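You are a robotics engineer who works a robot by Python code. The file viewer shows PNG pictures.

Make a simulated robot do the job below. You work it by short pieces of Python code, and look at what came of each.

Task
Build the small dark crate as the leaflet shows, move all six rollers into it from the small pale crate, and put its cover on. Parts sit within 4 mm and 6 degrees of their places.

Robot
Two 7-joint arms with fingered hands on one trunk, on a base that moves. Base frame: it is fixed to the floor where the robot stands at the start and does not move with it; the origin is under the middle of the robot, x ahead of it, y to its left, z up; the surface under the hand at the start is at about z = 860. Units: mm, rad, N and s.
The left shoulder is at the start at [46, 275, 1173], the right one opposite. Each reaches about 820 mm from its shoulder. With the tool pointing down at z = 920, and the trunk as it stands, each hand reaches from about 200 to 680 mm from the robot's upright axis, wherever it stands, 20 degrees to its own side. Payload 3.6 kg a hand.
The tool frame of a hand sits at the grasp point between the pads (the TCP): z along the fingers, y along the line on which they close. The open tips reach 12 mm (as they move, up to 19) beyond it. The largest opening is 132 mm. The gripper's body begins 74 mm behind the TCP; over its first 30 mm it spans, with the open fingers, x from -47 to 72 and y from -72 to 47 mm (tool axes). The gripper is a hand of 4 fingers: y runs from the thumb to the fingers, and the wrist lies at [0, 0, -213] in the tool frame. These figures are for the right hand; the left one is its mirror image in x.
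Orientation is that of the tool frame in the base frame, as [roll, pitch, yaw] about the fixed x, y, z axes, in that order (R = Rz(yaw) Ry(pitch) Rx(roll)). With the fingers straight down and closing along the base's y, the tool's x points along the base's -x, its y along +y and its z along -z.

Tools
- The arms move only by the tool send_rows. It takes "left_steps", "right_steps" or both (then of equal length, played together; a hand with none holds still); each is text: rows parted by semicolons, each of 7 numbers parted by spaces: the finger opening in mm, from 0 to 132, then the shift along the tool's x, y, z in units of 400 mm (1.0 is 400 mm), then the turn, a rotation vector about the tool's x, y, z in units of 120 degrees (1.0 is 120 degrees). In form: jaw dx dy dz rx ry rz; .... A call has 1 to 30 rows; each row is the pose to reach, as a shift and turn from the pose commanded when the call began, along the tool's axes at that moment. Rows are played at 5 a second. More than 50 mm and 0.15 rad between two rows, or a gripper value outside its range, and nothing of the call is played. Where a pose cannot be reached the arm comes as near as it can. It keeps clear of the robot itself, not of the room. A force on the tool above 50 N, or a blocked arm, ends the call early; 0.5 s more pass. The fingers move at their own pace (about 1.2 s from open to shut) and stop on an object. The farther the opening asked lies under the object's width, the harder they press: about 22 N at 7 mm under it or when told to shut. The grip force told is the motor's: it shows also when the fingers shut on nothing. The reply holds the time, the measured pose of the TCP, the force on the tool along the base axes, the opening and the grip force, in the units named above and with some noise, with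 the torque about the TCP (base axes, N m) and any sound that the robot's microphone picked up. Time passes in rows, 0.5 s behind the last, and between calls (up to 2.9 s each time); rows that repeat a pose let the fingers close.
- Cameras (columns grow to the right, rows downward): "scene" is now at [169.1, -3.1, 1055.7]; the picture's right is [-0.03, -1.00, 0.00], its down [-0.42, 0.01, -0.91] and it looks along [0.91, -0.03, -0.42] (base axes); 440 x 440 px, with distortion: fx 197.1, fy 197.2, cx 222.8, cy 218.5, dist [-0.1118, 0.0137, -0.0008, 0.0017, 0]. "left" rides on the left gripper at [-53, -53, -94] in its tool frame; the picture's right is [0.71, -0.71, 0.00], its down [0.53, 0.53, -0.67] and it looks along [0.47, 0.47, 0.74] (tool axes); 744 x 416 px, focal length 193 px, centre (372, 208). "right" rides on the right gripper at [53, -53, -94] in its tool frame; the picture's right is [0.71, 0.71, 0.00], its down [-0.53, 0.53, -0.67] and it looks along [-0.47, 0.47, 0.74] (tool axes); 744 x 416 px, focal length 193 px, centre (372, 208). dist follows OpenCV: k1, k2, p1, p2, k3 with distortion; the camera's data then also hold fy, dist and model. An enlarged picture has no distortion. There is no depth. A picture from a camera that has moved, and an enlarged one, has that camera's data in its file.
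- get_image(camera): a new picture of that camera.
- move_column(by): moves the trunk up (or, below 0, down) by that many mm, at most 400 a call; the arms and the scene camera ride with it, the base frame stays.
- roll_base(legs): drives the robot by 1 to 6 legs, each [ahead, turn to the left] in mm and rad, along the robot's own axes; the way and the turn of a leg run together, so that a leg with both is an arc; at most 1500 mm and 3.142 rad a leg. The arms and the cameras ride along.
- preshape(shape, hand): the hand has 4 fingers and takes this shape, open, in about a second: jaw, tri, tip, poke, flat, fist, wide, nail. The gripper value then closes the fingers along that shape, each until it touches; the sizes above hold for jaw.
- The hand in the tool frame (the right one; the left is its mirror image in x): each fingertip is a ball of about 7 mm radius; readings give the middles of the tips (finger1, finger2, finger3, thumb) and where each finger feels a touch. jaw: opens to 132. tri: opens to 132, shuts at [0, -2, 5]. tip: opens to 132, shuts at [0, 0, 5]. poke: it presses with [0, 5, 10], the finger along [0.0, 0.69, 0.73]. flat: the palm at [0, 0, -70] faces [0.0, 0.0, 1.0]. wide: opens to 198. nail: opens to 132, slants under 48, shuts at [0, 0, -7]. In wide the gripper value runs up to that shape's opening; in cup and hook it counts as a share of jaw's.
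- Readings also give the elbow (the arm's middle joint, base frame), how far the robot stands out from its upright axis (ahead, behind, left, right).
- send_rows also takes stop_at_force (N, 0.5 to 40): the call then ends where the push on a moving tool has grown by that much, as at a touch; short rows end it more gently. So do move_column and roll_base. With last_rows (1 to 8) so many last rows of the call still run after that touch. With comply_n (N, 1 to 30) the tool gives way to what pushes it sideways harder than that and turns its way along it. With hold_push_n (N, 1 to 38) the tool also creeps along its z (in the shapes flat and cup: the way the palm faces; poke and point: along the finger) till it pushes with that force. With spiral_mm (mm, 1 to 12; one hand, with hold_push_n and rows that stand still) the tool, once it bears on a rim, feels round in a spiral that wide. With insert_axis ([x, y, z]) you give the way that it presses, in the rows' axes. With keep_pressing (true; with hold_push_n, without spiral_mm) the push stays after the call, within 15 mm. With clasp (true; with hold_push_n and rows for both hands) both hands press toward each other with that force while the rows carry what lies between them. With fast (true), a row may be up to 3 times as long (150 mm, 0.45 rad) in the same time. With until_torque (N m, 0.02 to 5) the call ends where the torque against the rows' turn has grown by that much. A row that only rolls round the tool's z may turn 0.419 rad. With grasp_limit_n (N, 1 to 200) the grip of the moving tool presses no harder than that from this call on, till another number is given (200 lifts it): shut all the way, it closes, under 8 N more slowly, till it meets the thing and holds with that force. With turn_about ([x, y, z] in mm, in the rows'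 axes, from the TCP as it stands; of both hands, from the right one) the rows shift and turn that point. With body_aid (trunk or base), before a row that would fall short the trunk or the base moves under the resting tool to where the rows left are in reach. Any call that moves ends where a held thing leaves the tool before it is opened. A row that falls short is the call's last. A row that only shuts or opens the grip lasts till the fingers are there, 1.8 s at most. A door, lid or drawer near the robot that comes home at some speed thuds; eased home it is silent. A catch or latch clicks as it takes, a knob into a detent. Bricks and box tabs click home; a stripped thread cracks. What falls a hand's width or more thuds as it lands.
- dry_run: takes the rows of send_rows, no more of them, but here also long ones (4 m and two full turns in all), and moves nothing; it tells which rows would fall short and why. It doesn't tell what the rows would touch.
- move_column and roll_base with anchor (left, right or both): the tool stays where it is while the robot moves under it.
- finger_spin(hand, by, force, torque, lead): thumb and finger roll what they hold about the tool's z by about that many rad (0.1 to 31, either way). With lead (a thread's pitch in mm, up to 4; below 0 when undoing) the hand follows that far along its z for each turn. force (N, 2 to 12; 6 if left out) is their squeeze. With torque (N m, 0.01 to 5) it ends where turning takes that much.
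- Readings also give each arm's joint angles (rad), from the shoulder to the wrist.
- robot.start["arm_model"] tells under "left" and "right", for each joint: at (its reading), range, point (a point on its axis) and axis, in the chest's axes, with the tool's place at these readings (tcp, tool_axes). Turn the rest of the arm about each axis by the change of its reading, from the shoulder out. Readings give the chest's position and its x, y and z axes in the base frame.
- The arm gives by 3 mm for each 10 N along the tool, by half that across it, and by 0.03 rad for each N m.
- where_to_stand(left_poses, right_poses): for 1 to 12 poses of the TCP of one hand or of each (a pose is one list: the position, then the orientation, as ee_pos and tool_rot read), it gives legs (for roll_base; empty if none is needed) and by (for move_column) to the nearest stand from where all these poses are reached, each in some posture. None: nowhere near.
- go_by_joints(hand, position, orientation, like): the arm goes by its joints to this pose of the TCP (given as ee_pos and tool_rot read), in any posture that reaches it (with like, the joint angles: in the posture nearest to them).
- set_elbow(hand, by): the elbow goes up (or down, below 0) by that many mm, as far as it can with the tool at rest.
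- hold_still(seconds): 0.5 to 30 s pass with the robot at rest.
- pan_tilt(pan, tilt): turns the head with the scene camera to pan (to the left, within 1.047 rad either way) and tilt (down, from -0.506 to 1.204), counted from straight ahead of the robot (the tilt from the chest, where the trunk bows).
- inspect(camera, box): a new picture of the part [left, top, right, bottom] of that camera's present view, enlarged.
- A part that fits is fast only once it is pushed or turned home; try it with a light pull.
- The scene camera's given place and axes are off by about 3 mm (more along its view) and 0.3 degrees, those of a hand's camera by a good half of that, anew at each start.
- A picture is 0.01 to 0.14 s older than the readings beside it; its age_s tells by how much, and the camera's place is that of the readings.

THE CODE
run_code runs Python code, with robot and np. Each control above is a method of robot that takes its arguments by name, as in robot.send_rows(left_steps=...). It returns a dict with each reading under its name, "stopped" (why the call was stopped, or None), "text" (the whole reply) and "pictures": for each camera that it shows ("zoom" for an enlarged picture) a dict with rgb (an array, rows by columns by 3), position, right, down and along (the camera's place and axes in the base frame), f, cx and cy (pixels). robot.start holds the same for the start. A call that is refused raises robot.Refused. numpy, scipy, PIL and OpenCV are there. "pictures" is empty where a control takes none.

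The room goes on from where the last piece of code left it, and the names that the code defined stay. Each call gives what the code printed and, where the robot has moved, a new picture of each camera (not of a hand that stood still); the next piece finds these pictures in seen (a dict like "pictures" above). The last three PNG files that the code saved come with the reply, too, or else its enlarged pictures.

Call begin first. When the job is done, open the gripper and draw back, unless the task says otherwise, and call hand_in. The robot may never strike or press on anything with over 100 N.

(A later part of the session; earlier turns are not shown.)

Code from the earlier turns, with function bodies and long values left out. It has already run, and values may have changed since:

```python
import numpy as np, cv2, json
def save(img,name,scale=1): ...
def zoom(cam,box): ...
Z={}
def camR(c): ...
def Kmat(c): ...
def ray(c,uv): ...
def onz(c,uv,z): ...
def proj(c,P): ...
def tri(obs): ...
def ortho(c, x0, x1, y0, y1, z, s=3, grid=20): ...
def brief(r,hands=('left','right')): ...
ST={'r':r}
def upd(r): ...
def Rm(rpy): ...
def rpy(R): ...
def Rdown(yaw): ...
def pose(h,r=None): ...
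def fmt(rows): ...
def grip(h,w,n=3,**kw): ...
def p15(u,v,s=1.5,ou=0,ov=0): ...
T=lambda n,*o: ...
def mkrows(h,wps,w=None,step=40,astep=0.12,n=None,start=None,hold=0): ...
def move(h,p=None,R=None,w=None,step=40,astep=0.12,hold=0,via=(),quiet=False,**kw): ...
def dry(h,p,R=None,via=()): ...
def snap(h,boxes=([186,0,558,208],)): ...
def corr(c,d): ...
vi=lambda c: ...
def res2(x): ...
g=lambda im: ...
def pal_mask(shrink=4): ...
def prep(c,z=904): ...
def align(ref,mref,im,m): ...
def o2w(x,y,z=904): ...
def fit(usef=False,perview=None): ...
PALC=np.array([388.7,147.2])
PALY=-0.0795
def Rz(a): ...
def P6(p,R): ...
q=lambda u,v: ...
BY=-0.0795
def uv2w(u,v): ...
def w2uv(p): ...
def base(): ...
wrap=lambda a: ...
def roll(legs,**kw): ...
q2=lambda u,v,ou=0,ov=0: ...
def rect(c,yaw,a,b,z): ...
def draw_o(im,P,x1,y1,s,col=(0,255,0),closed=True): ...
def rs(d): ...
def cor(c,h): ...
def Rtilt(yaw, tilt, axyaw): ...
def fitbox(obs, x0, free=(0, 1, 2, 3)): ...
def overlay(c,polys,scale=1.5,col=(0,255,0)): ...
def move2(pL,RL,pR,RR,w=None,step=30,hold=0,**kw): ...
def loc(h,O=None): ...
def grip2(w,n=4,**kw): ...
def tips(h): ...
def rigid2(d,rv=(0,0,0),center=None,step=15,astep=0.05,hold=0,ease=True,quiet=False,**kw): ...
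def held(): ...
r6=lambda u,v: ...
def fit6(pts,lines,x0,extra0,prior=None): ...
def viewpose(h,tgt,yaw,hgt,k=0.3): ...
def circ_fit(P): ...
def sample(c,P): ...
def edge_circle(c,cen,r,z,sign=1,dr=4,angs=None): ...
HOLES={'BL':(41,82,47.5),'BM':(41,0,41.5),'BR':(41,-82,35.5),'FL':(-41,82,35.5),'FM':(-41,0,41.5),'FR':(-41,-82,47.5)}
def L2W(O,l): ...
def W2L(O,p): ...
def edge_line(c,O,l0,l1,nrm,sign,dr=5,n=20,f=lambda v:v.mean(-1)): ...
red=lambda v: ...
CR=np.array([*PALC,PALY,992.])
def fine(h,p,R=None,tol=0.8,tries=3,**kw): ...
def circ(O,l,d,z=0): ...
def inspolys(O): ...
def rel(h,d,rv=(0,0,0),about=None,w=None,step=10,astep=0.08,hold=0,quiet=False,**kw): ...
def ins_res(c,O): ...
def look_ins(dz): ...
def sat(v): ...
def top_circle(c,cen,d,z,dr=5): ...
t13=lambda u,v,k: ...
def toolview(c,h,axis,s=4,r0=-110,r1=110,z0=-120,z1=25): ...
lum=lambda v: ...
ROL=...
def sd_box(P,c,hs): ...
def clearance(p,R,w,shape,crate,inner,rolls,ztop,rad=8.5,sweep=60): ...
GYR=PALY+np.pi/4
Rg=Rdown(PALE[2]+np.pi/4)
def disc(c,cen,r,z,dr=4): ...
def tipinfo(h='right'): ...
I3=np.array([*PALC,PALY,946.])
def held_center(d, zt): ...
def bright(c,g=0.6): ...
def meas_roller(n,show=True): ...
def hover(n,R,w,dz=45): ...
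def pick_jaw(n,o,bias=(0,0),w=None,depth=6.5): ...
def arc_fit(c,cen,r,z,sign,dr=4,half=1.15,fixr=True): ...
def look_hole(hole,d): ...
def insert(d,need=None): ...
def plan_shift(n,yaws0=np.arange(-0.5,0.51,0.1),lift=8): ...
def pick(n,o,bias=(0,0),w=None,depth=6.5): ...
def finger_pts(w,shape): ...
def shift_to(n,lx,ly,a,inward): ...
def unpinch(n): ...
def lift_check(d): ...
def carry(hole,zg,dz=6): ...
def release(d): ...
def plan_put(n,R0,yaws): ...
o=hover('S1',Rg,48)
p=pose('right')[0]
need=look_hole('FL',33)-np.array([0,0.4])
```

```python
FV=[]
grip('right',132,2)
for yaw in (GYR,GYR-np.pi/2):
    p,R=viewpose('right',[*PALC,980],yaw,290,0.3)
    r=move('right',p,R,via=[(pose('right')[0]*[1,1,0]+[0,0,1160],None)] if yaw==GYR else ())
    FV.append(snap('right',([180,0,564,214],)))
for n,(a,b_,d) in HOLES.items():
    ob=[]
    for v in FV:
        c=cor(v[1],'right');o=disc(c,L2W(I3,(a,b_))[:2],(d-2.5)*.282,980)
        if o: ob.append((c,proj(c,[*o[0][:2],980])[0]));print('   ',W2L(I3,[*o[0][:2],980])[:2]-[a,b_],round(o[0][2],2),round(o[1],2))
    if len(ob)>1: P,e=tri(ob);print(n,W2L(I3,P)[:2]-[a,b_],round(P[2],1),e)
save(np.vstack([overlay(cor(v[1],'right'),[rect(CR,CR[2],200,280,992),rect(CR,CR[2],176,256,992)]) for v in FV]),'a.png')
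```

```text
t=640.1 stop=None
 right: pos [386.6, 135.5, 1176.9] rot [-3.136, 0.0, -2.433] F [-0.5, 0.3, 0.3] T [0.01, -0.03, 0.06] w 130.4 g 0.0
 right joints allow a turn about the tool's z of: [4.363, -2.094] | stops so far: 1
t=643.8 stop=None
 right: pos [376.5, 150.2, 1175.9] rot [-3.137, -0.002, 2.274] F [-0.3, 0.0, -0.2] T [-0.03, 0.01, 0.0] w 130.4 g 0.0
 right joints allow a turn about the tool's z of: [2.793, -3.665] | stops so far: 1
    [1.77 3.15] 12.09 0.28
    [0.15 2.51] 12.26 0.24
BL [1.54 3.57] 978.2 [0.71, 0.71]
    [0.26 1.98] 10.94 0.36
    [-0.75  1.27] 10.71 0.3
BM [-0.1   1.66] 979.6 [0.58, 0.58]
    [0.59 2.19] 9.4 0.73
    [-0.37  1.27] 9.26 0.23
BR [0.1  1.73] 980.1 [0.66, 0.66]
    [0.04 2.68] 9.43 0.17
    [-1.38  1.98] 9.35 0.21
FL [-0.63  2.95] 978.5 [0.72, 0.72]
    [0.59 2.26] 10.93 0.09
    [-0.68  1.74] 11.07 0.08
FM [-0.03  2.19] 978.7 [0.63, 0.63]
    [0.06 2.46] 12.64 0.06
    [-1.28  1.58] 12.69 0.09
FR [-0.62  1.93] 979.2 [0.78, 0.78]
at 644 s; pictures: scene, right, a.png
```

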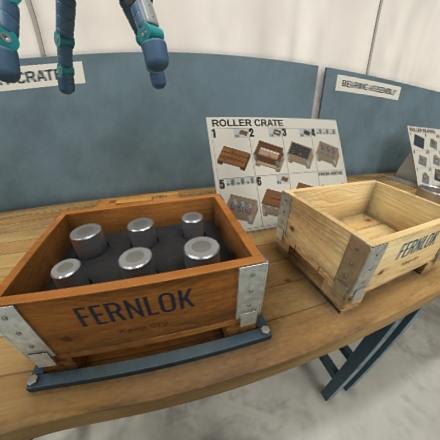

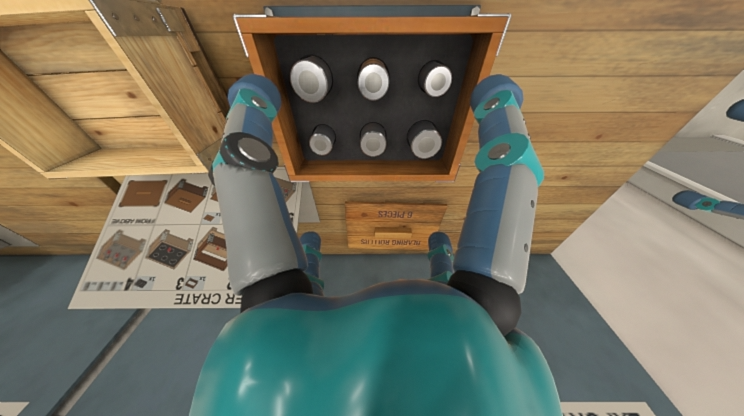

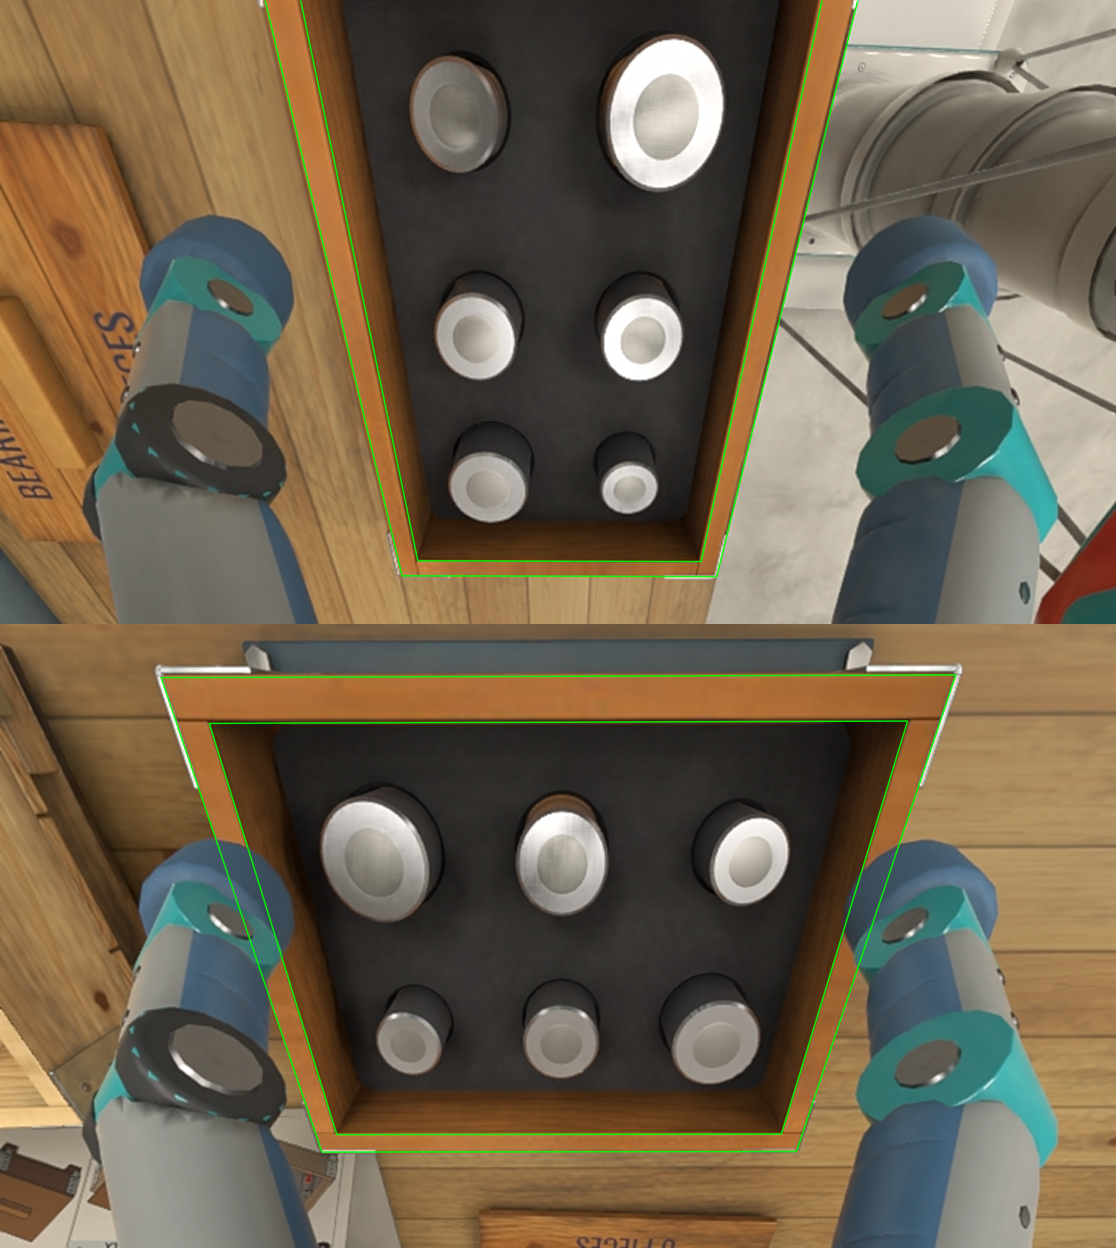

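```python
move('right',[330,-280,1200],Rdown(0.3),via=[([370,0,1200],Rdown(0))])
roll([[70,0]])
upd(robot.pan_tilt(pan=0.1,tilt=0.4))
LV=[]
for tgt,yaw,hg,k in (([745,190,885],-0.16+3*np.pi/4,300,0.3),([745,190,885],-0.16-3*np.pi/4+0.5,300,0.55)):
    p,R=viewpose('left',tgt,yaw,hg,k);print(p);dry('left',p,R)
```

```text
t=648.0 stop=None
 right: pos [330.4, -282.2, 1200.3] rot [3.14, 0.001, -2.841] F [0.9, -0.6, 0.4] T [-0.02, -0.01, -0.02] w 130.4 g 0.0
 right joints allow a turn about the tool's z of: [4.363, -1.745] | stops so far: 1
base [ 55.8  148.8   -0.11] uv [ 43.81 152.76] None ['stops so far: 1']
[ 747.4   204.85 1091.  ]
left hand would fall short: row 9, 10 (row 9: the arm is stretched; short by 20.0 mm and 0.052 rad; no clear posture reaches the last pose from here; it does with the base 100.0 mm ahead and 0.0 to the left; it does with the tool turned by [-0.087, -0.524, 0.0] rad about the base axes; with body_aid the robot looks for a place from which the rows are in reach)
left fingertips at the last pose, as now bent (base frame): [[706.0, 263.0, 1087.0], [689.0, 162.0, 1087.0], [791.0, 145.0, 1087.0], [806.0, 247.0, 1087.0]]
[ 660.11  159.97 1091.  ]
left hand would fall short: row 21, 22 (row 21: joint 3, 7 at its end (1 is at the shoulder); short by 6.0 mm and 0.052 rad; another posture of the arm reaches the last pose; with body_aid the robot looks for a place from which the rows are in reach)
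left fingertips at the last pose, as now bent (base frame): [[630.0, 95.0, 1087.0], [727.0, 128.0, 1087.0], [692.0, 226.0, 1086.0], [596.0, 191.0, 1086.0]]
at 651 s; pictures: scene, right, left
```

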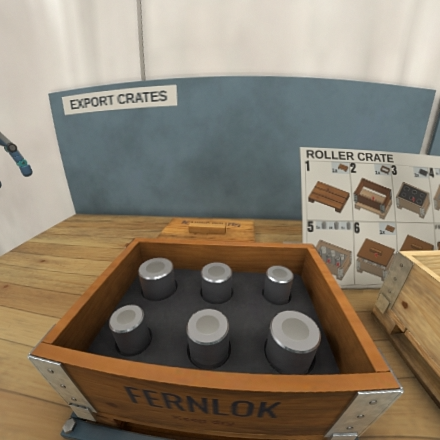

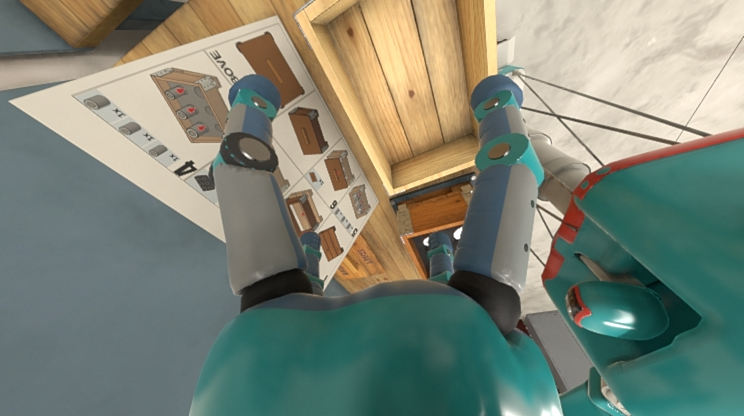

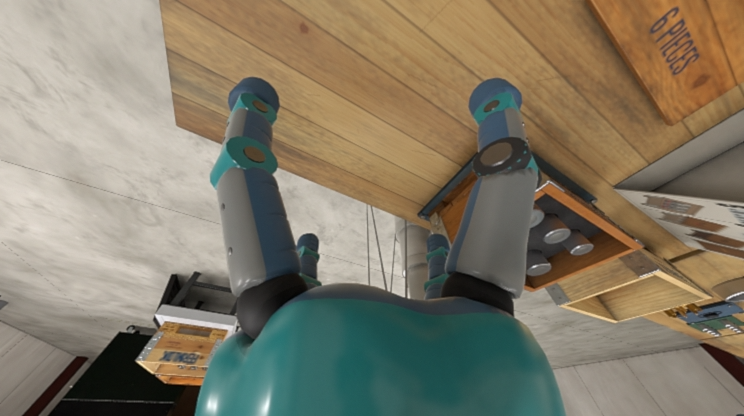

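```python
for p,R in (([690,300,1080],Rtilt(-0.16+3*np.pi/4-0.3,0.0,-0.1)),([700,190,1110],Rtilt(-0.16+np.pi/4,0.35,-0.1)),([660,160,1090],Rtilt(-0.16-np.pi/4-0.7,0.1,-0.1))):
    dry('left',p,R)
    r=move('left',p,R)
    LV.append(snap('left',([186,0,558,208],)))
save(np.vstack([v[1]['rgb'] for v in LV]),'a.png',1.3)
save(np.vstack([ortho(cor(v[1],'left'),620,880,20,350,880,s=2) for v in LV]),'b.png')
```

```text
every row is in reach
left fingertips at the last pose, as now bent (base frame): [[668.0, 368.0, 1075.0], [621.0, 276.0, 1075.0], [714.0, 231.0, 1076.0], [759.0, 323.0, 1076.0]]
t=652.7 stop=None
 left: pos [688.6, 297.9, 1080.0] rot [-3.139, -0.003, -1.246] F [-0.5, 0.4, -0.7] T [0.02, -0.01, 0.03] w 130.8 g 0.1
 left joints allow a turn about the tool's z of: [3.84, -2.094] | stops so far: 1
every row is in reach
left fingertips at the last pose, as now bent (base frame): [[759.0, 235.0, 1125.0], [664.0, 251.0, 1090.0], [648.0, 149.0, 1087.0], [743.0, 134.0, 1122.0]]
t=656.2 stop=None
 left: pos [702.6, 192.2, 1110.9] rot [-2.904, 0.258, -2.481] F [0.0, 0.1, -0.2] T [-0.01, -0.03, 0.01] w 130.8 g 0.0
 left joints allow a turn about the tool's z of: [2.967, -3.316] | stops so far: 1
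every row is in reach
left fingertips at the last pose, as now bent (base frame): [[655.0, 89.0, 1085.0], [733.0, 155.0, 1092.0], [666.0, 233.0, 1085.0], [589.0, 166.0, 1077.0]]
t=661.1 stop=None
 left: pos [660.0, 160.7, 1089.5] rot [3.043, -0.002, 1.492] F [0.1, -0.7, -0.5] T [0.0, -0.02, -0.01] w 130.8 g 0.0
 left joints allow a turn about the tool's z of: [0.698, -5.236] | stops so far: 1
at 662 s; pictures: scene, left, a.png, b.png
```

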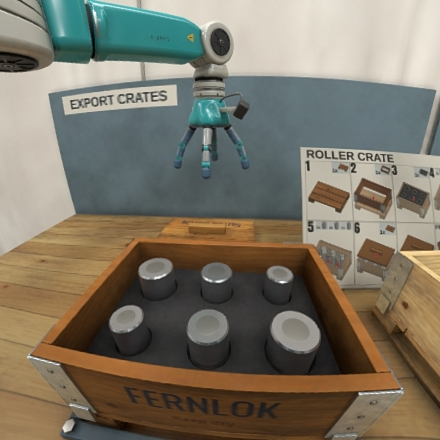

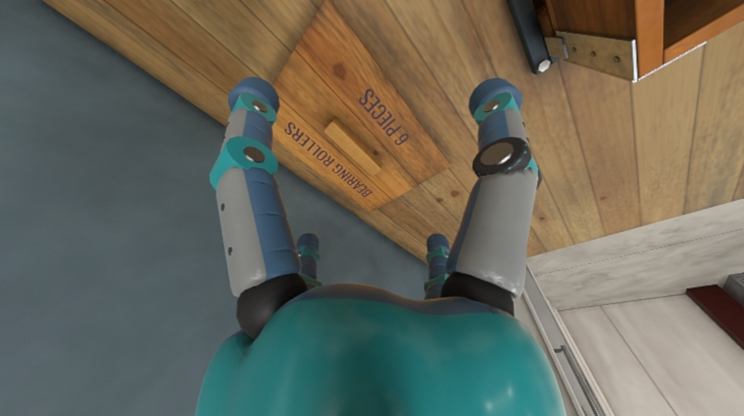

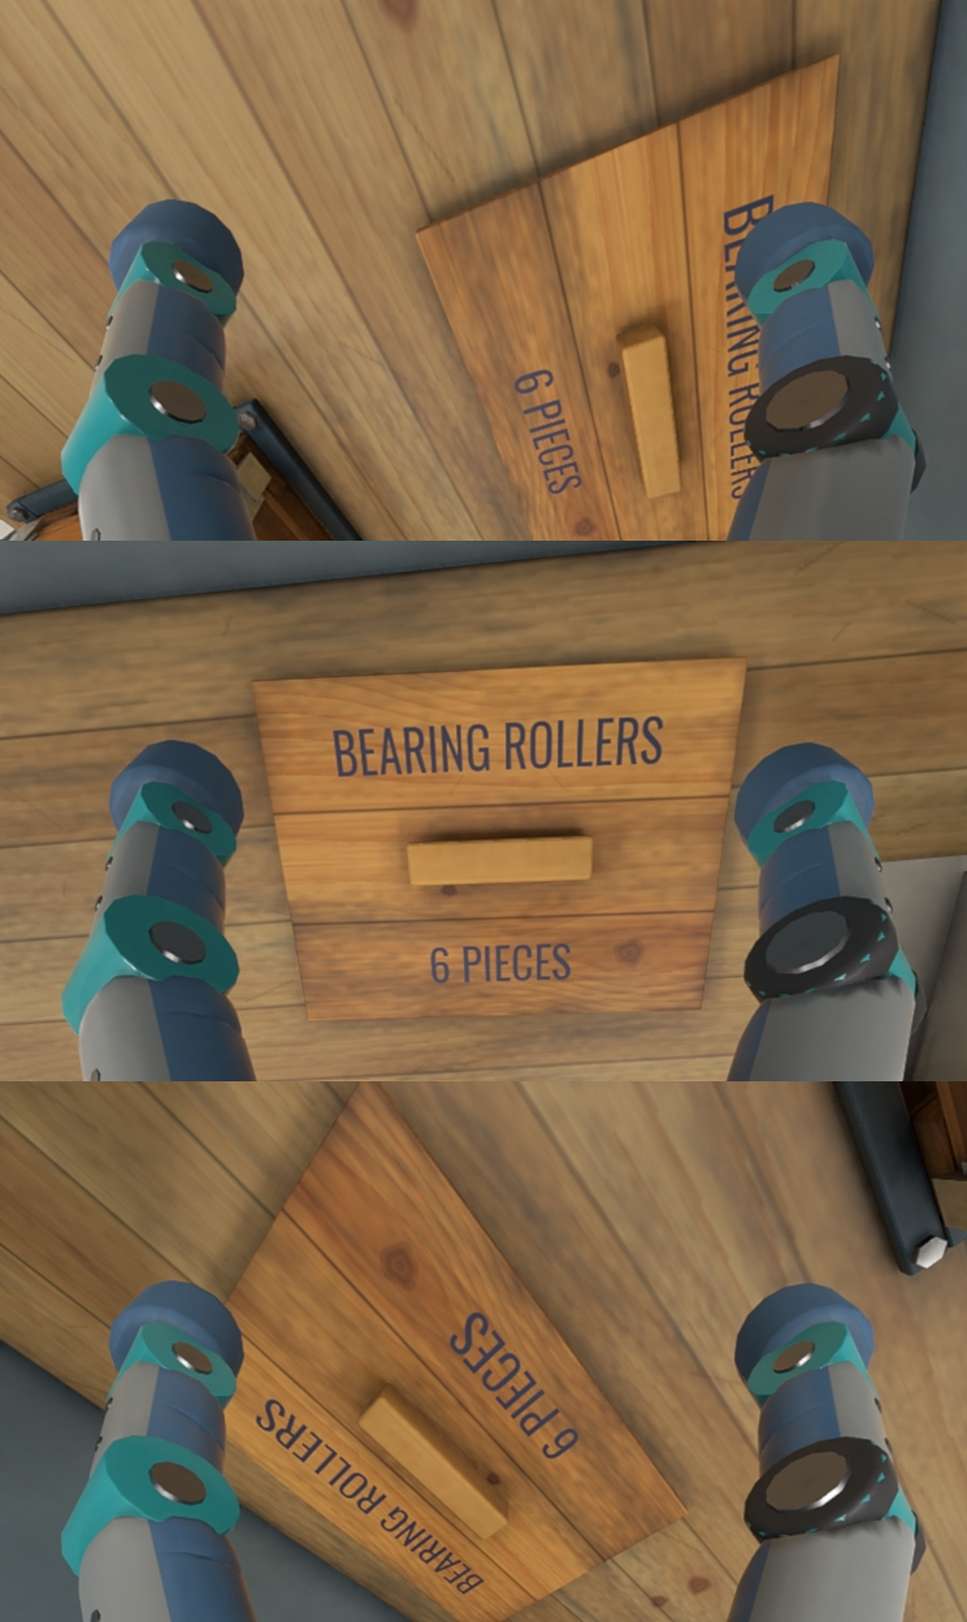

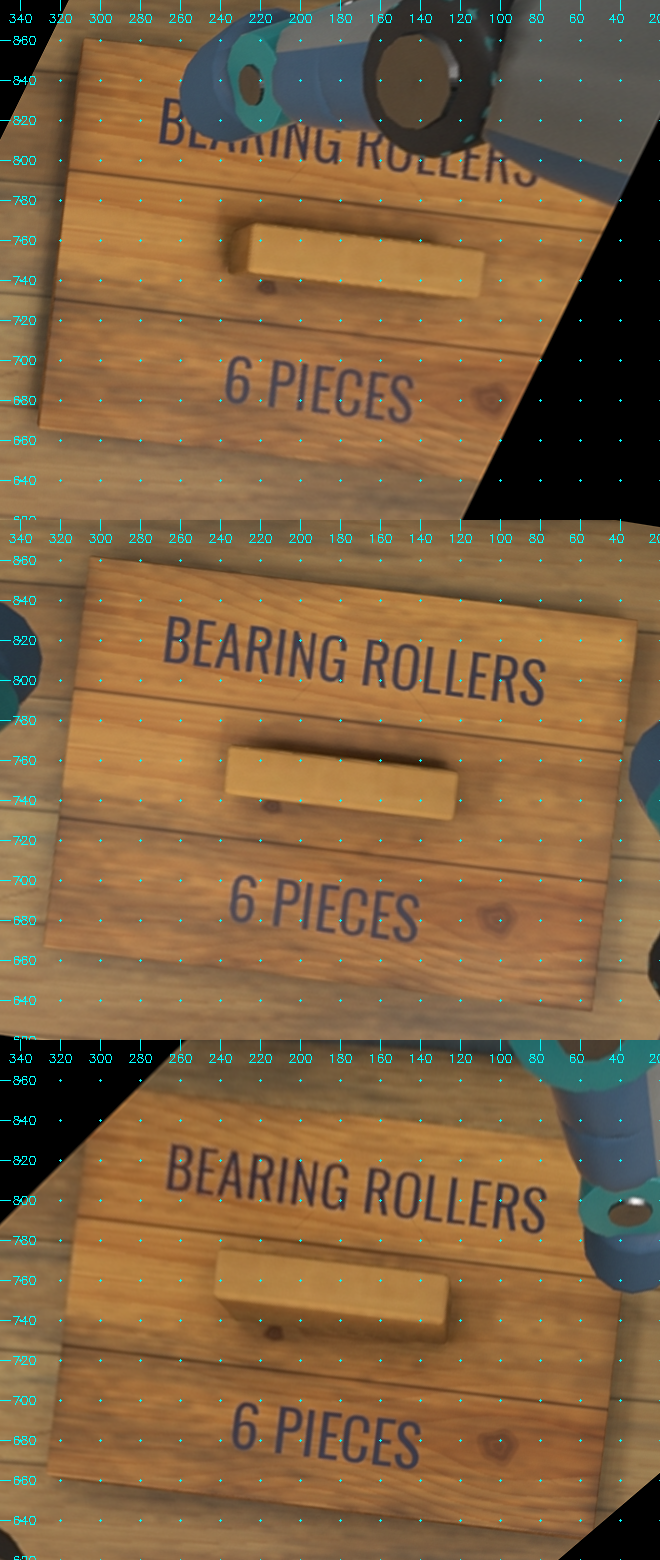

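```python
c=[cor(v[1],'left') for v in LV]
obs=[(c[0],(-100,140,0),t13(417,232,0)),(c[0],(100,140,0),t13(839,56,0)),(c[1],(100,140,0),t13(253,682,1)),(c[1],(100,-140,0),t13(747,658,1)),(c[1],(-100,-140,0),t13(702,1008,1)),(c[1],(-100,140,0),t13(308,1020,1)),(c[2],(-100,140,0),t13(687,1516,2))]
LID=fitbox(obs,[749,180,-0.115,876])
T('FL',(c[0],t13(417,232,0)),(c[1],t13(308,1020,1)),(c[2],t13(687,1516,2)))
T('knot',(c[0],t13(584,527,0)),(c[1],t13(628,951,1)),(c[2],t13(400,1264,2)))
T('knot2',(c[0],t13(613,370,0)),(c[1],t13(449,890,1)),(c[2],t13(493,1477,2)))
for n,o in dict(hFL=[(621,346),(410,885),(507,1517)],hBL=[(663,335),(407,844),(482,1540)],hFR=[(647,499),(591,879),(382,1397)],hBR=[(679,493),(593,837),(358,1420)]).items():
    P,e=tri([(c[i],t13(*o[i],i)) for i in range(3)]);print(n,P,W2L(LID,P),e)
# the cover seen from the side earlier
for uv in ((729,1047),(731,1058),(1213,1083),(1212,1095)): print(onz(cor(Z['lid'],'scene'),p15(*uv,ou=660,ov=660),LID[3]))
z=cor(zoom('scene',[160,200,260,260]),'scene');save(z['rgb'],'a.png',2)
```

```text
fit [748.25 179.09] -0.1183 874.4 res [0.87 0.82 0.96 0.45 1.12 0.48 1.73]
FL [665.91 330.15 876.04] [0.75, 0.37, 0.88]
knot [679.14 100.02 873.09] [0.97, 1.1, 1.27]
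knot2 [736.05 213.88 873.94] [0.66, 0.69, 0.89]
hFL [743.01 234.86 892.68] [-11.78  54.76  18.27] [0.79, 1.15, 0.88]
hBL [765.28 232.23 897.64] [10.64 54.78 23.23] [0.26, 0.33, 0.09]
hFR [729.58 127.16 898.92] [-12.4  -53.78  24.5 ] [0.53, 0.71, 1.19]
hBR [750.88 123.85 899.25] [  9.13 -54.54  24.84] [1.2, 1.8, 1.79]
[666.29 329.   874.41]
[656.07 324.04 874.41]
[633.46  49.79 874.41]
[623.13  49.73 874.41]
at 662 s; pictures: a.png
```

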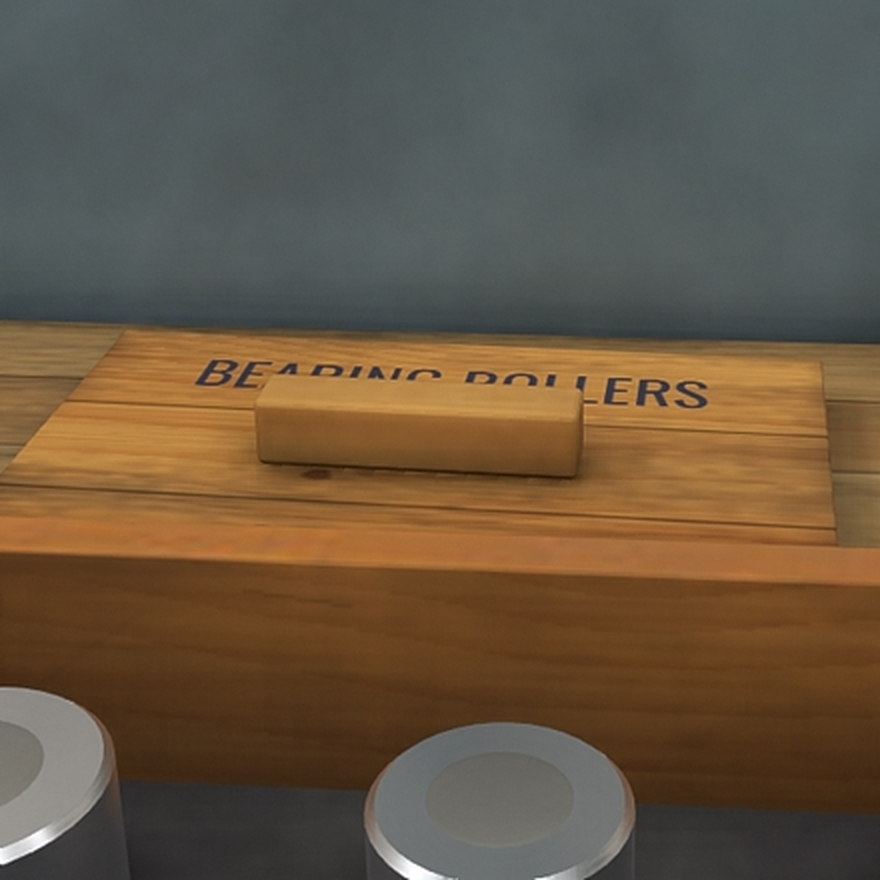

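```python
move('left',[650,230,1080],Rdown(0.7))
move('left',[670,220,1050],Rdown(LID[2]+3*np.pi/4))
for tl in (0.0,0.1,0.15,0.2):
    R=Rtilt(LID[2]+3*np.pi/4,tl,LID[2]);print(tl)
    dry('left',L2W(LID,(0,0,17)),R,via=[(L2W(LID,(0,0,90)),R)])
```

```text
t=666.0 stop=None
 left: pos [649.0, 229.9, 1080.7] rot [-3.136, 0.001, -2.439] F [-0.4, 0.9, 0.6] T [-0.03, 0.01, 0.0] w 130.8 g 0.0
 left joints allow a turn about the tool's z of: [2.967, -2.967] | stops so far: 1
t=669.1 stop=None
 left: pos [672.6, 220.9, 1049.4] rot [3.138, 0.002, -0.907] F [0.2, -0.1, 0.0] T [-0.02, 0.03, 0.01] w 130.8 g 0.0
 left joints allow a turn about the tool's z of: [4.363, -1.571] | stops so far: 1
0.0
left hand would fall short: row 1, 2, 3, 4, 5 (row 1: the arm is stretched; short by 3.0 mm and 0.0 rad; no clear posture reaches the last pose from here; it does with the base 100.0 mm ahead and 0.0 to the left and the trunk moved by -150.0; with body_aid the robot looks for a place from which the rows are in reach)
left fingertips at the last pose, as now bent (base frame): [[703.0, 235.0, 887.0], [690.0, 133.0, 887.0], [792.0, 121.0, 887.0], [804.0, 223.0, 887.0]]
0.1
left hand would fall short: row 2, 3, 4, 5 (row 2: the arm is stretched; short by 31.0 mm and 0.017 rad; no clear posture reaches the last pose from here; it does with the base 100.0 mm ahead and 0.0 to the left and the trunk moved by -150.0; with body_aid the robot looks for a place from which the rows are in reach)
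left fingertips at the last pose, as now bent (base frame): [[703.0, 235.0, 882.0], [690.0, 133.0, 882.0], [792.0, 121.0, 892.0], [804.0, 222.0, 892.0]]
0.15
left hand would fall short: row 2, 3, 4, 5 (row 2: the arm is stretched; short by 23.0 mm and 0.035 rad; no clear posture reaches the last pose from here; it does with the base 100.0 mm ahead and 0.0 to the left; with body_aid the robot looks for a place from which the rows are in reach)
left fingertips at the last pose, as now bent (base frame): [[704.0, 234.0, 879.0], [691.0, 133.0, 879.0], [792.0, 121.0, 895.0], [804.0, 222.0, 895.0]]
0.2
left hand would fall short: row 2, 3, 4, 5 (row 2: the arm is stretched; short by 11.0 mm and 0.017 rad; the last pose is in reach with the trunk moved by -250.0 mm; with body_aid the robot looks for a place from which the rows are in reach)
left fingertips at the last pose, as now bent (base frame): [[705.0, 234.0, 877.0], [692.0, 133.0, 877.0], [792.0, 121.0, 897.0], [804.0, 223.0, 897.0]]
at 669 s; pictures: scene, left
```

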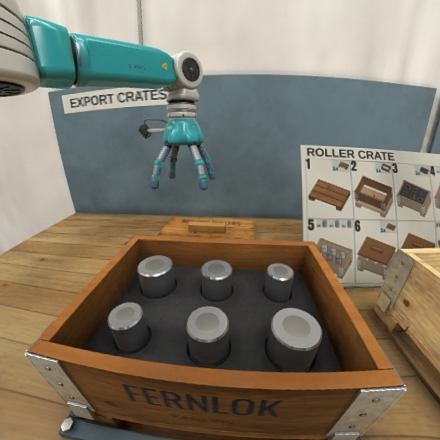

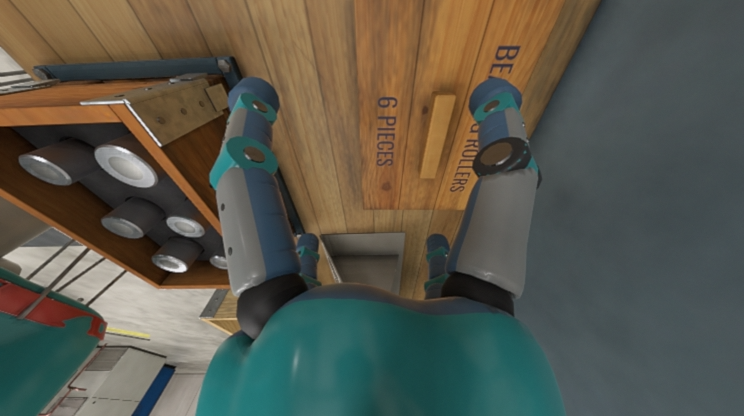

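```python
move('left',[480,280,1220],Rdown(1.8),via=[([640,230,1120],None)])
b=base();move('right',np.r_[b[:2],1220]+Rz(b[2])@[380,-250,0],Rdown(0.3))
roll([[-380,0]])
roll([[0,wrap(BY-0.65-base()[2])]])
b=base();v=w2uv(b)[1];dist=(v-(-30)-18)/np.sin(BY-b[2]);print(dist)
assert w2uv(b)[0]+dist*np.cos(BY-b[2])<-40
roll([[dist,0]])
roll([[0,wrap(BY-base()[2])]])
```

```text
t=671.0 stop=None
 left: pos [476.5, 277.1, 1221.0] rot [-3.139, -0.004, -1.342] F [0.3, 0.2, -0.1] T [-0.02, 0.03, 0.04] w 130.8 g 0.1
 left joints allow a turn about the tool's z of: [4.538, -1.571] | stops so far: 1
t=672.9 stop=None
 right: pos [408.0, -142.9, 1219.0] rot [3.141, 0.005, -2.84] F [0.5, 0.2, 0.1] T [0.05, -0.03, 0.0] w 130.4 g 0.0
 right joints allow a turn about the tool's z of: [4.014, -2.269] | stops so far: 1
base [-316.    191.5    -0.12] uv [-330.21  165.8 ] None ['stops so far: 1']
base [-297.9   213.6    -0.73] uv [-313.92  189.27] None ['stops so far: 1']
334.11095782309025
base [-46.1   -8.3   -0.72] uv [-45.3  -11.93] None ['stops so far: 1']
base [-49.9  -40.9   -0.08] uv [-46.49 -44.73] None ['stops so far: 1']
at 683 s; pictures: scene, right, left
```

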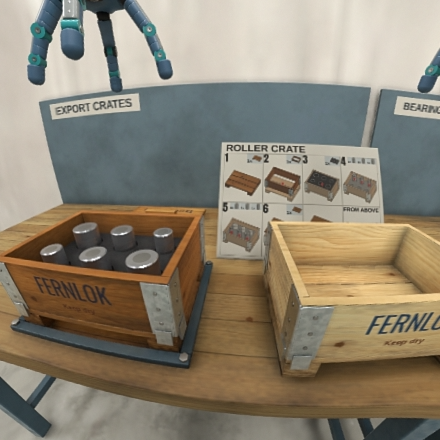

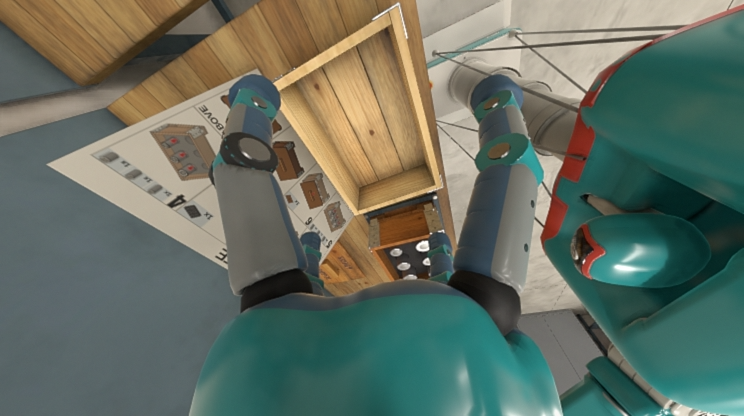

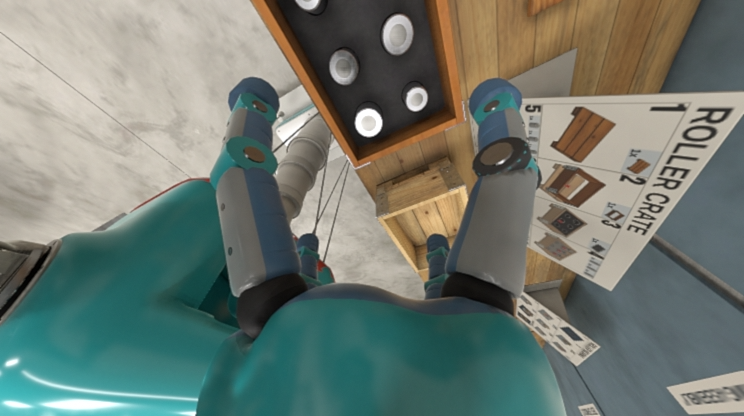

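```python
roll([[105,0]])
r=upd(robot.move_column(by=-40));print(r['chest position'],r['chest axes'])
move('left',[660,200,1080],Rtilt(LID[2]+3*np.pi/4,0.1,LID[2]),via=[([560,200,1150],Rdown(2.1))])
for tl in (0.1,0.15,0.2):
    R=Rtilt(LID[2]+3*np.pi/4,tl,LID[2]);print(tl)
    dry('left',L2W(LID,(0,0,17)),R,via=[(L2W(LID,(0,0,90)),R)])
```

```text
base [ 55.3  -42.2   -0.08] uv [ 58.48 -37.67] None ['stops so far: 1']
[57.1, -45.7, 1191.5] [[0.9963, -0.0846, -0.0168], [0.0847, 0.9964, 0.0], [0.0168, -0.0014, 0.9999]]
t=688.3 stop=None
 left: pos [661.9, 200.1, 1081.2] rot [-3.07, -0.067, -0.908] F [-0.7, 1.1, -0.2] T [-0.01, 0.0, -0.01] w 130.8 g 0.0
 left joints allow a turn about the tool's z of: [4.363, -1.571] | stops so far: 1
0.1
left hand would fall short: row 4, 5, 6 (row 4: the arm is stretched; short by 5.0 mm and 0.0 rad; the last pose is in reach with the trunk moved by -100.0 mm; with body_aid the robot looks for a place from which the rows are in reach)
left fingertips at the last pose, as now bent (base frame): [[704.0, 235.0, 879.0], [692.0, 133.0, 880.0], [794.0, 121.0, 890.0], [805.0, 223.0, 890.0]]
0.15
left hand would fall short: row 6 (row 6: the arm is stretched; short by 12.0 mm and 0.0 rad; the last pose is in reach with the trunk moved by -50.0 mm; with body_aid the robot looks for a place from which the rows are in reach)
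left fingertips at the last pose, as now bent (base frame): [[705.0, 235.0, 877.0], [692.0, 133.0, 877.0], [793.0, 121.0, 893.0], [805.0, 223.0, 892.0]]
0.2
every row is in reach
left fingertips at the last pose, as now bent (base frame): [[706.0, 234.0, 874.0], [693.0, 133.0, 875.0], [793.0, 121.0, 895.0], [805.0, 223.0, 895.0]]
at 688 s; pictures: scene, right, left
```

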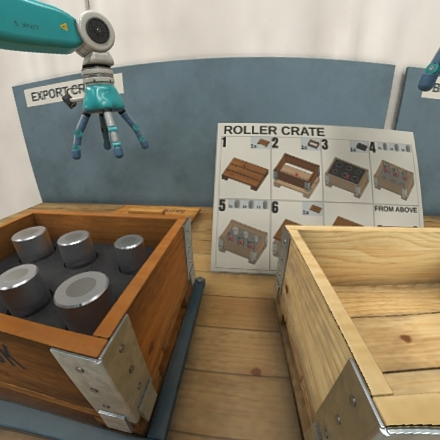

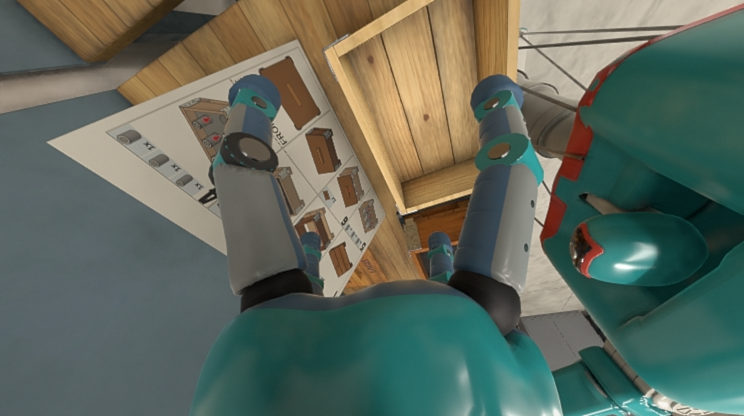

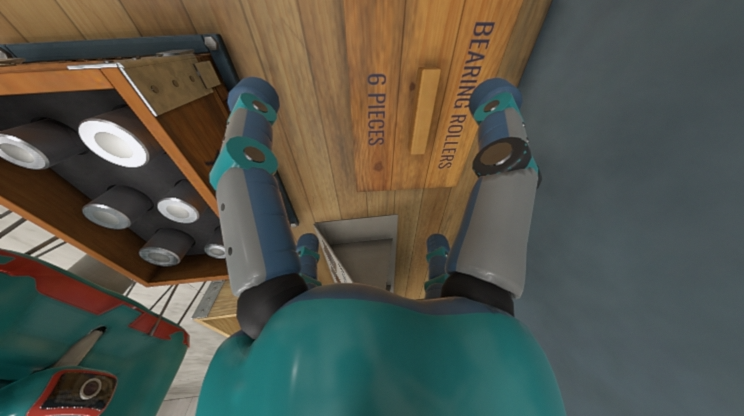

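```python
r=upd(robot.move_column(by=-40));print(r['chest position'],r['chest axes'],r['stopped'])
RLid=Rtilt(LID[2]+3*np.pi/4,0.16,LID[2])
dry('left',L2W(LID,(0,0,14)),RLid,via=[(L2W(LID,(0,0,70)),RLid)])
move('left',L2W(LID,(-0.8,0,62)),RLid,w=56,step=25,hold=2)
A=snap('left',([250,60,500,240],))
def lidpolys(O): return [rect(O,O[2],200,280,O[3]),rect(O,O[2],22,110,O[3]+24),rect(O,O[2],22,110,O[3])]
save(overlay(cor(A[0],'left'),lidpolys(LID),2),'a.png');print(W2L(LID,pose('left')[0]))
```

```text
[61.5, -46.0, 1152.7] [[0.996, -0.085, -0.0277], [0.085, 0.9964, 0.0], [0.0276, -0.0023, 0.9996]] None
every row is in reach
left fingertips at the last pose, as now bent (base frame): [[704.0, 234.0, 874.0], [691.0, 132.0, 875.0], [792.0, 120.0, 891.0], [804.0, 222.0, 891.0]]
t=691.3 stop=None
 left: pos [745.7, 176.6, 937.2] rot [-3.031, -0.112, -0.915] F [0.5, -0.5, 0.5] T [0.04, -0.01, -0.02] w 50.1 g 0.1
 left joints allow a turn about the tool's z of: [4.014, -1.92] | stops so far: 1
[-2.45 -2.7  62.89]
at 692 s; pictures: scene, right, left, a.png
```

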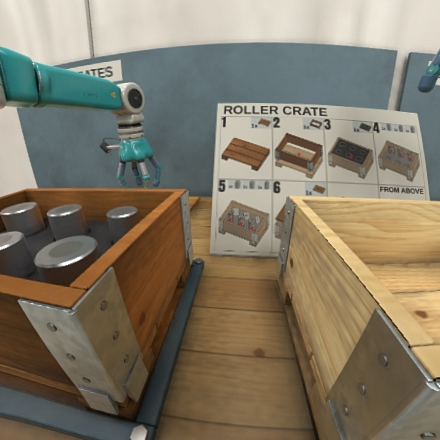

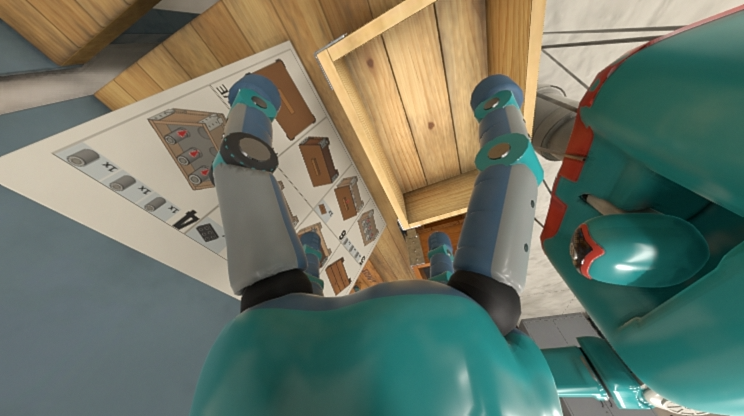

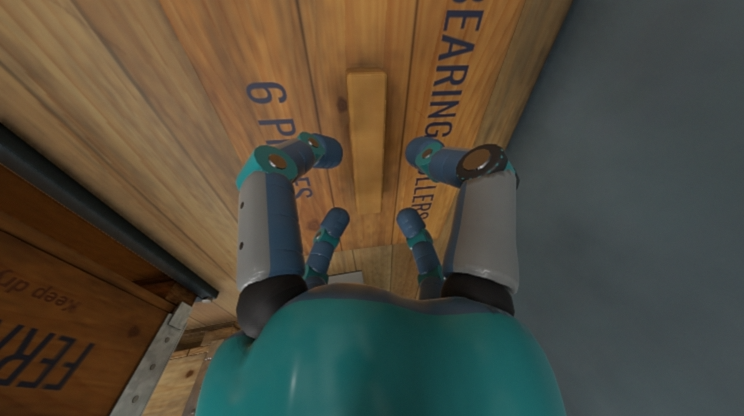

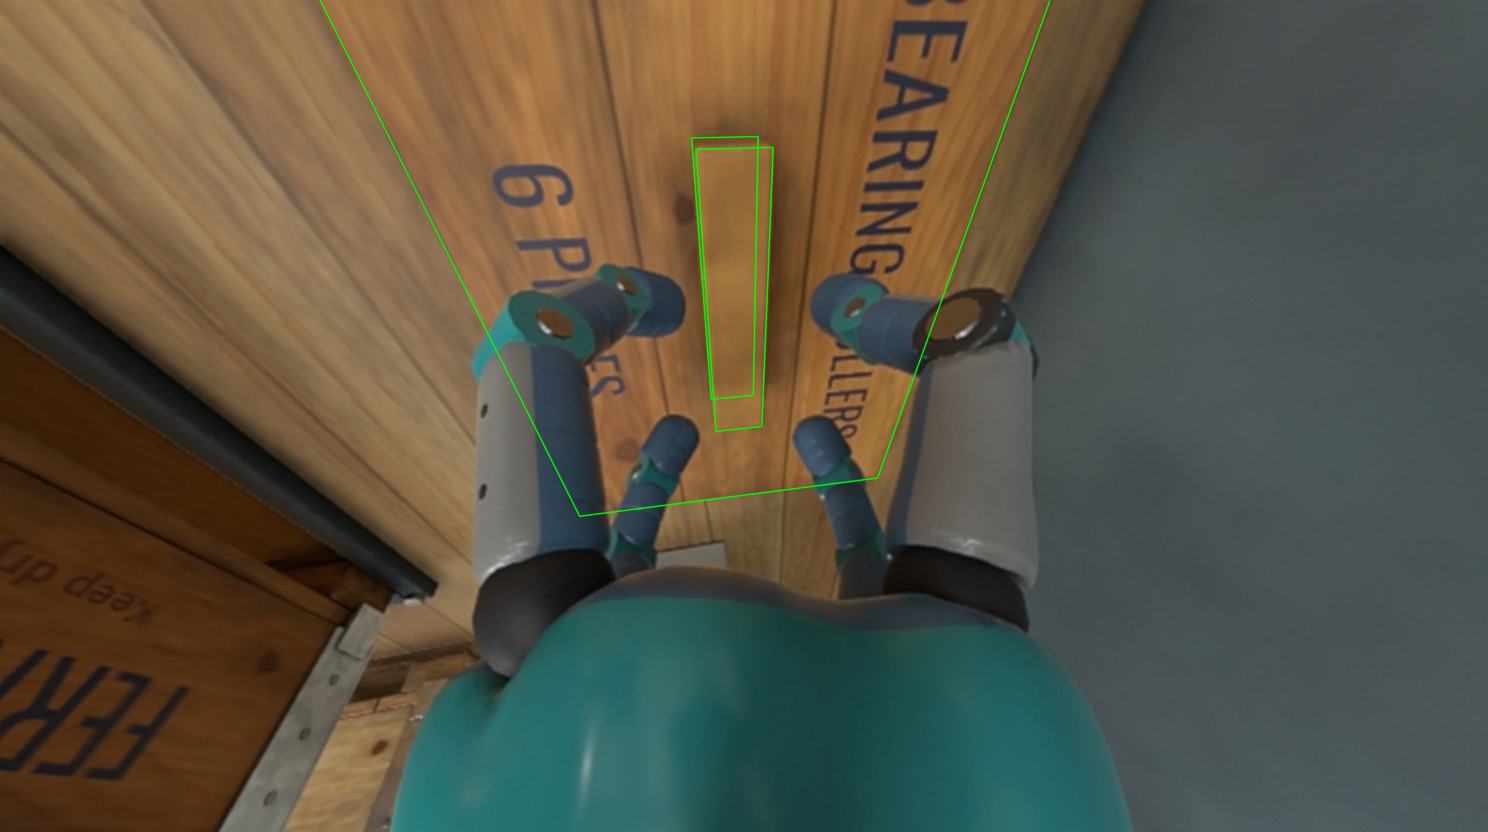

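```python
r=rel('left',Rz(LID[2])@[1.6,3.5,-14],step=8,hold=1,quiet=True,w=52)
r=rel('left',[0,0,LID[3]+18.5-pose('left')[0][2]],step=4,stop_at_force=4);print(W2L(LID,pose('left')[0]))
grip('left',38,2);r=grip('left',5,4);brief(r,('left',));tipinfo('left')
print([W2L(LID,t) for t in tips('left')])
GL0=robot.get_image(camera='left')['pictures']['left']
```

```text
t=694.6 stop=None
 left: pos [748.6, 180.5, 893.7] rot [-3.03, -0.111, -0.912] F [-0.2, 0.3, 0.5] T [0.05, 0.03, 0.03] w 50.9 g 0.0
 left joints allow a turn about the tool's z of: [4.014, -1.92] | stops so far: 1
[ 0.18  1.44 19.29]
t=697.5 stop=None
 left: pos [747.4, 181.2, 894.9] rot [-3.04, -0.106, -0.914] F [1.8, 0.8, 3.6] T [0.03, 0.41, 0.01] w 33.4 g 22.4
 left joints allow a turn about the tool's z of: [4.014, -1.92] | stops so far: 1
tips [[-24.4, -0.1, 5.8], [-0.1, 24.8, 5.2], [20.9, 0.0, 4.8], [-0.5, -20.2, 3.8]] touch [[-22.8, -3.9, 10.0], [3.4, 22.9, 10.1], [18.5, 2.1, 3.3], [-2.0, -18.2, 4.6]] w 33.4 g 22.4 meanF [1.18, 0.02, 1.97]
[array([-17.15,  19.37,  12.18]), array([-17.84, -15.41,  12.83]), array([ 14.15, -12.87,  17.95]), array([13.32, 16.55, 18.71])]
at 698 s; pictures: scene, left
```

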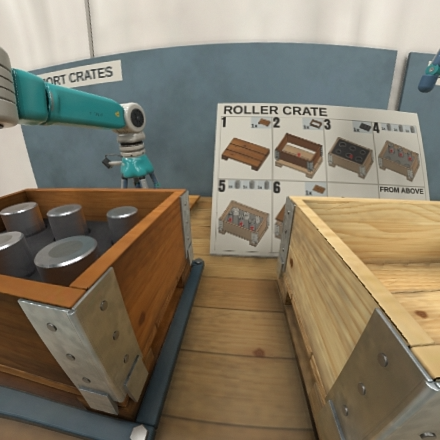

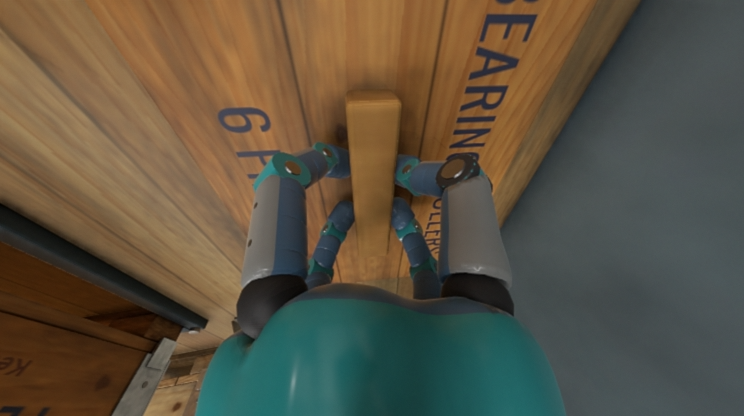

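```python
r=rel('left',[-2,0,16],step=2,hold=4);tipinfo('left')
GL1=robot.get_image(camera='left')['pictures']['left']
save(np.vstack([GL0['rgb'],GL1['rgb']]),'a.png',1.5)
```

```text
t=700.6 stop=None
 left: pos [746.4, 181.1, 909.6] rot [-3.032, -0.112, -0.914] F [-0.1, 0.1, -3.1] T [0.0, -0.02, 0.02] w 33.7 g 22.1
 left joints allow a turn about the tool's z of: [4.014, -1.92] | stops so far: 1
tips [[-24.0, 0.0, 4.9], [-0.4, 24.2, 5.1], [19.4, 0.1, 3.9], [-0.5, -20.2, 3.8]] touch [[-21.9, -2.9, 7.7], [3.1, 22.0, 7.8], [17.9, 2.8, 4.9], [-2.3, -17.8, 3.6]] w 33.7 g 22.1 meanF [-0.25, -0.22, -3.0]
at 701 s; pictures: scene, left, a.png
```

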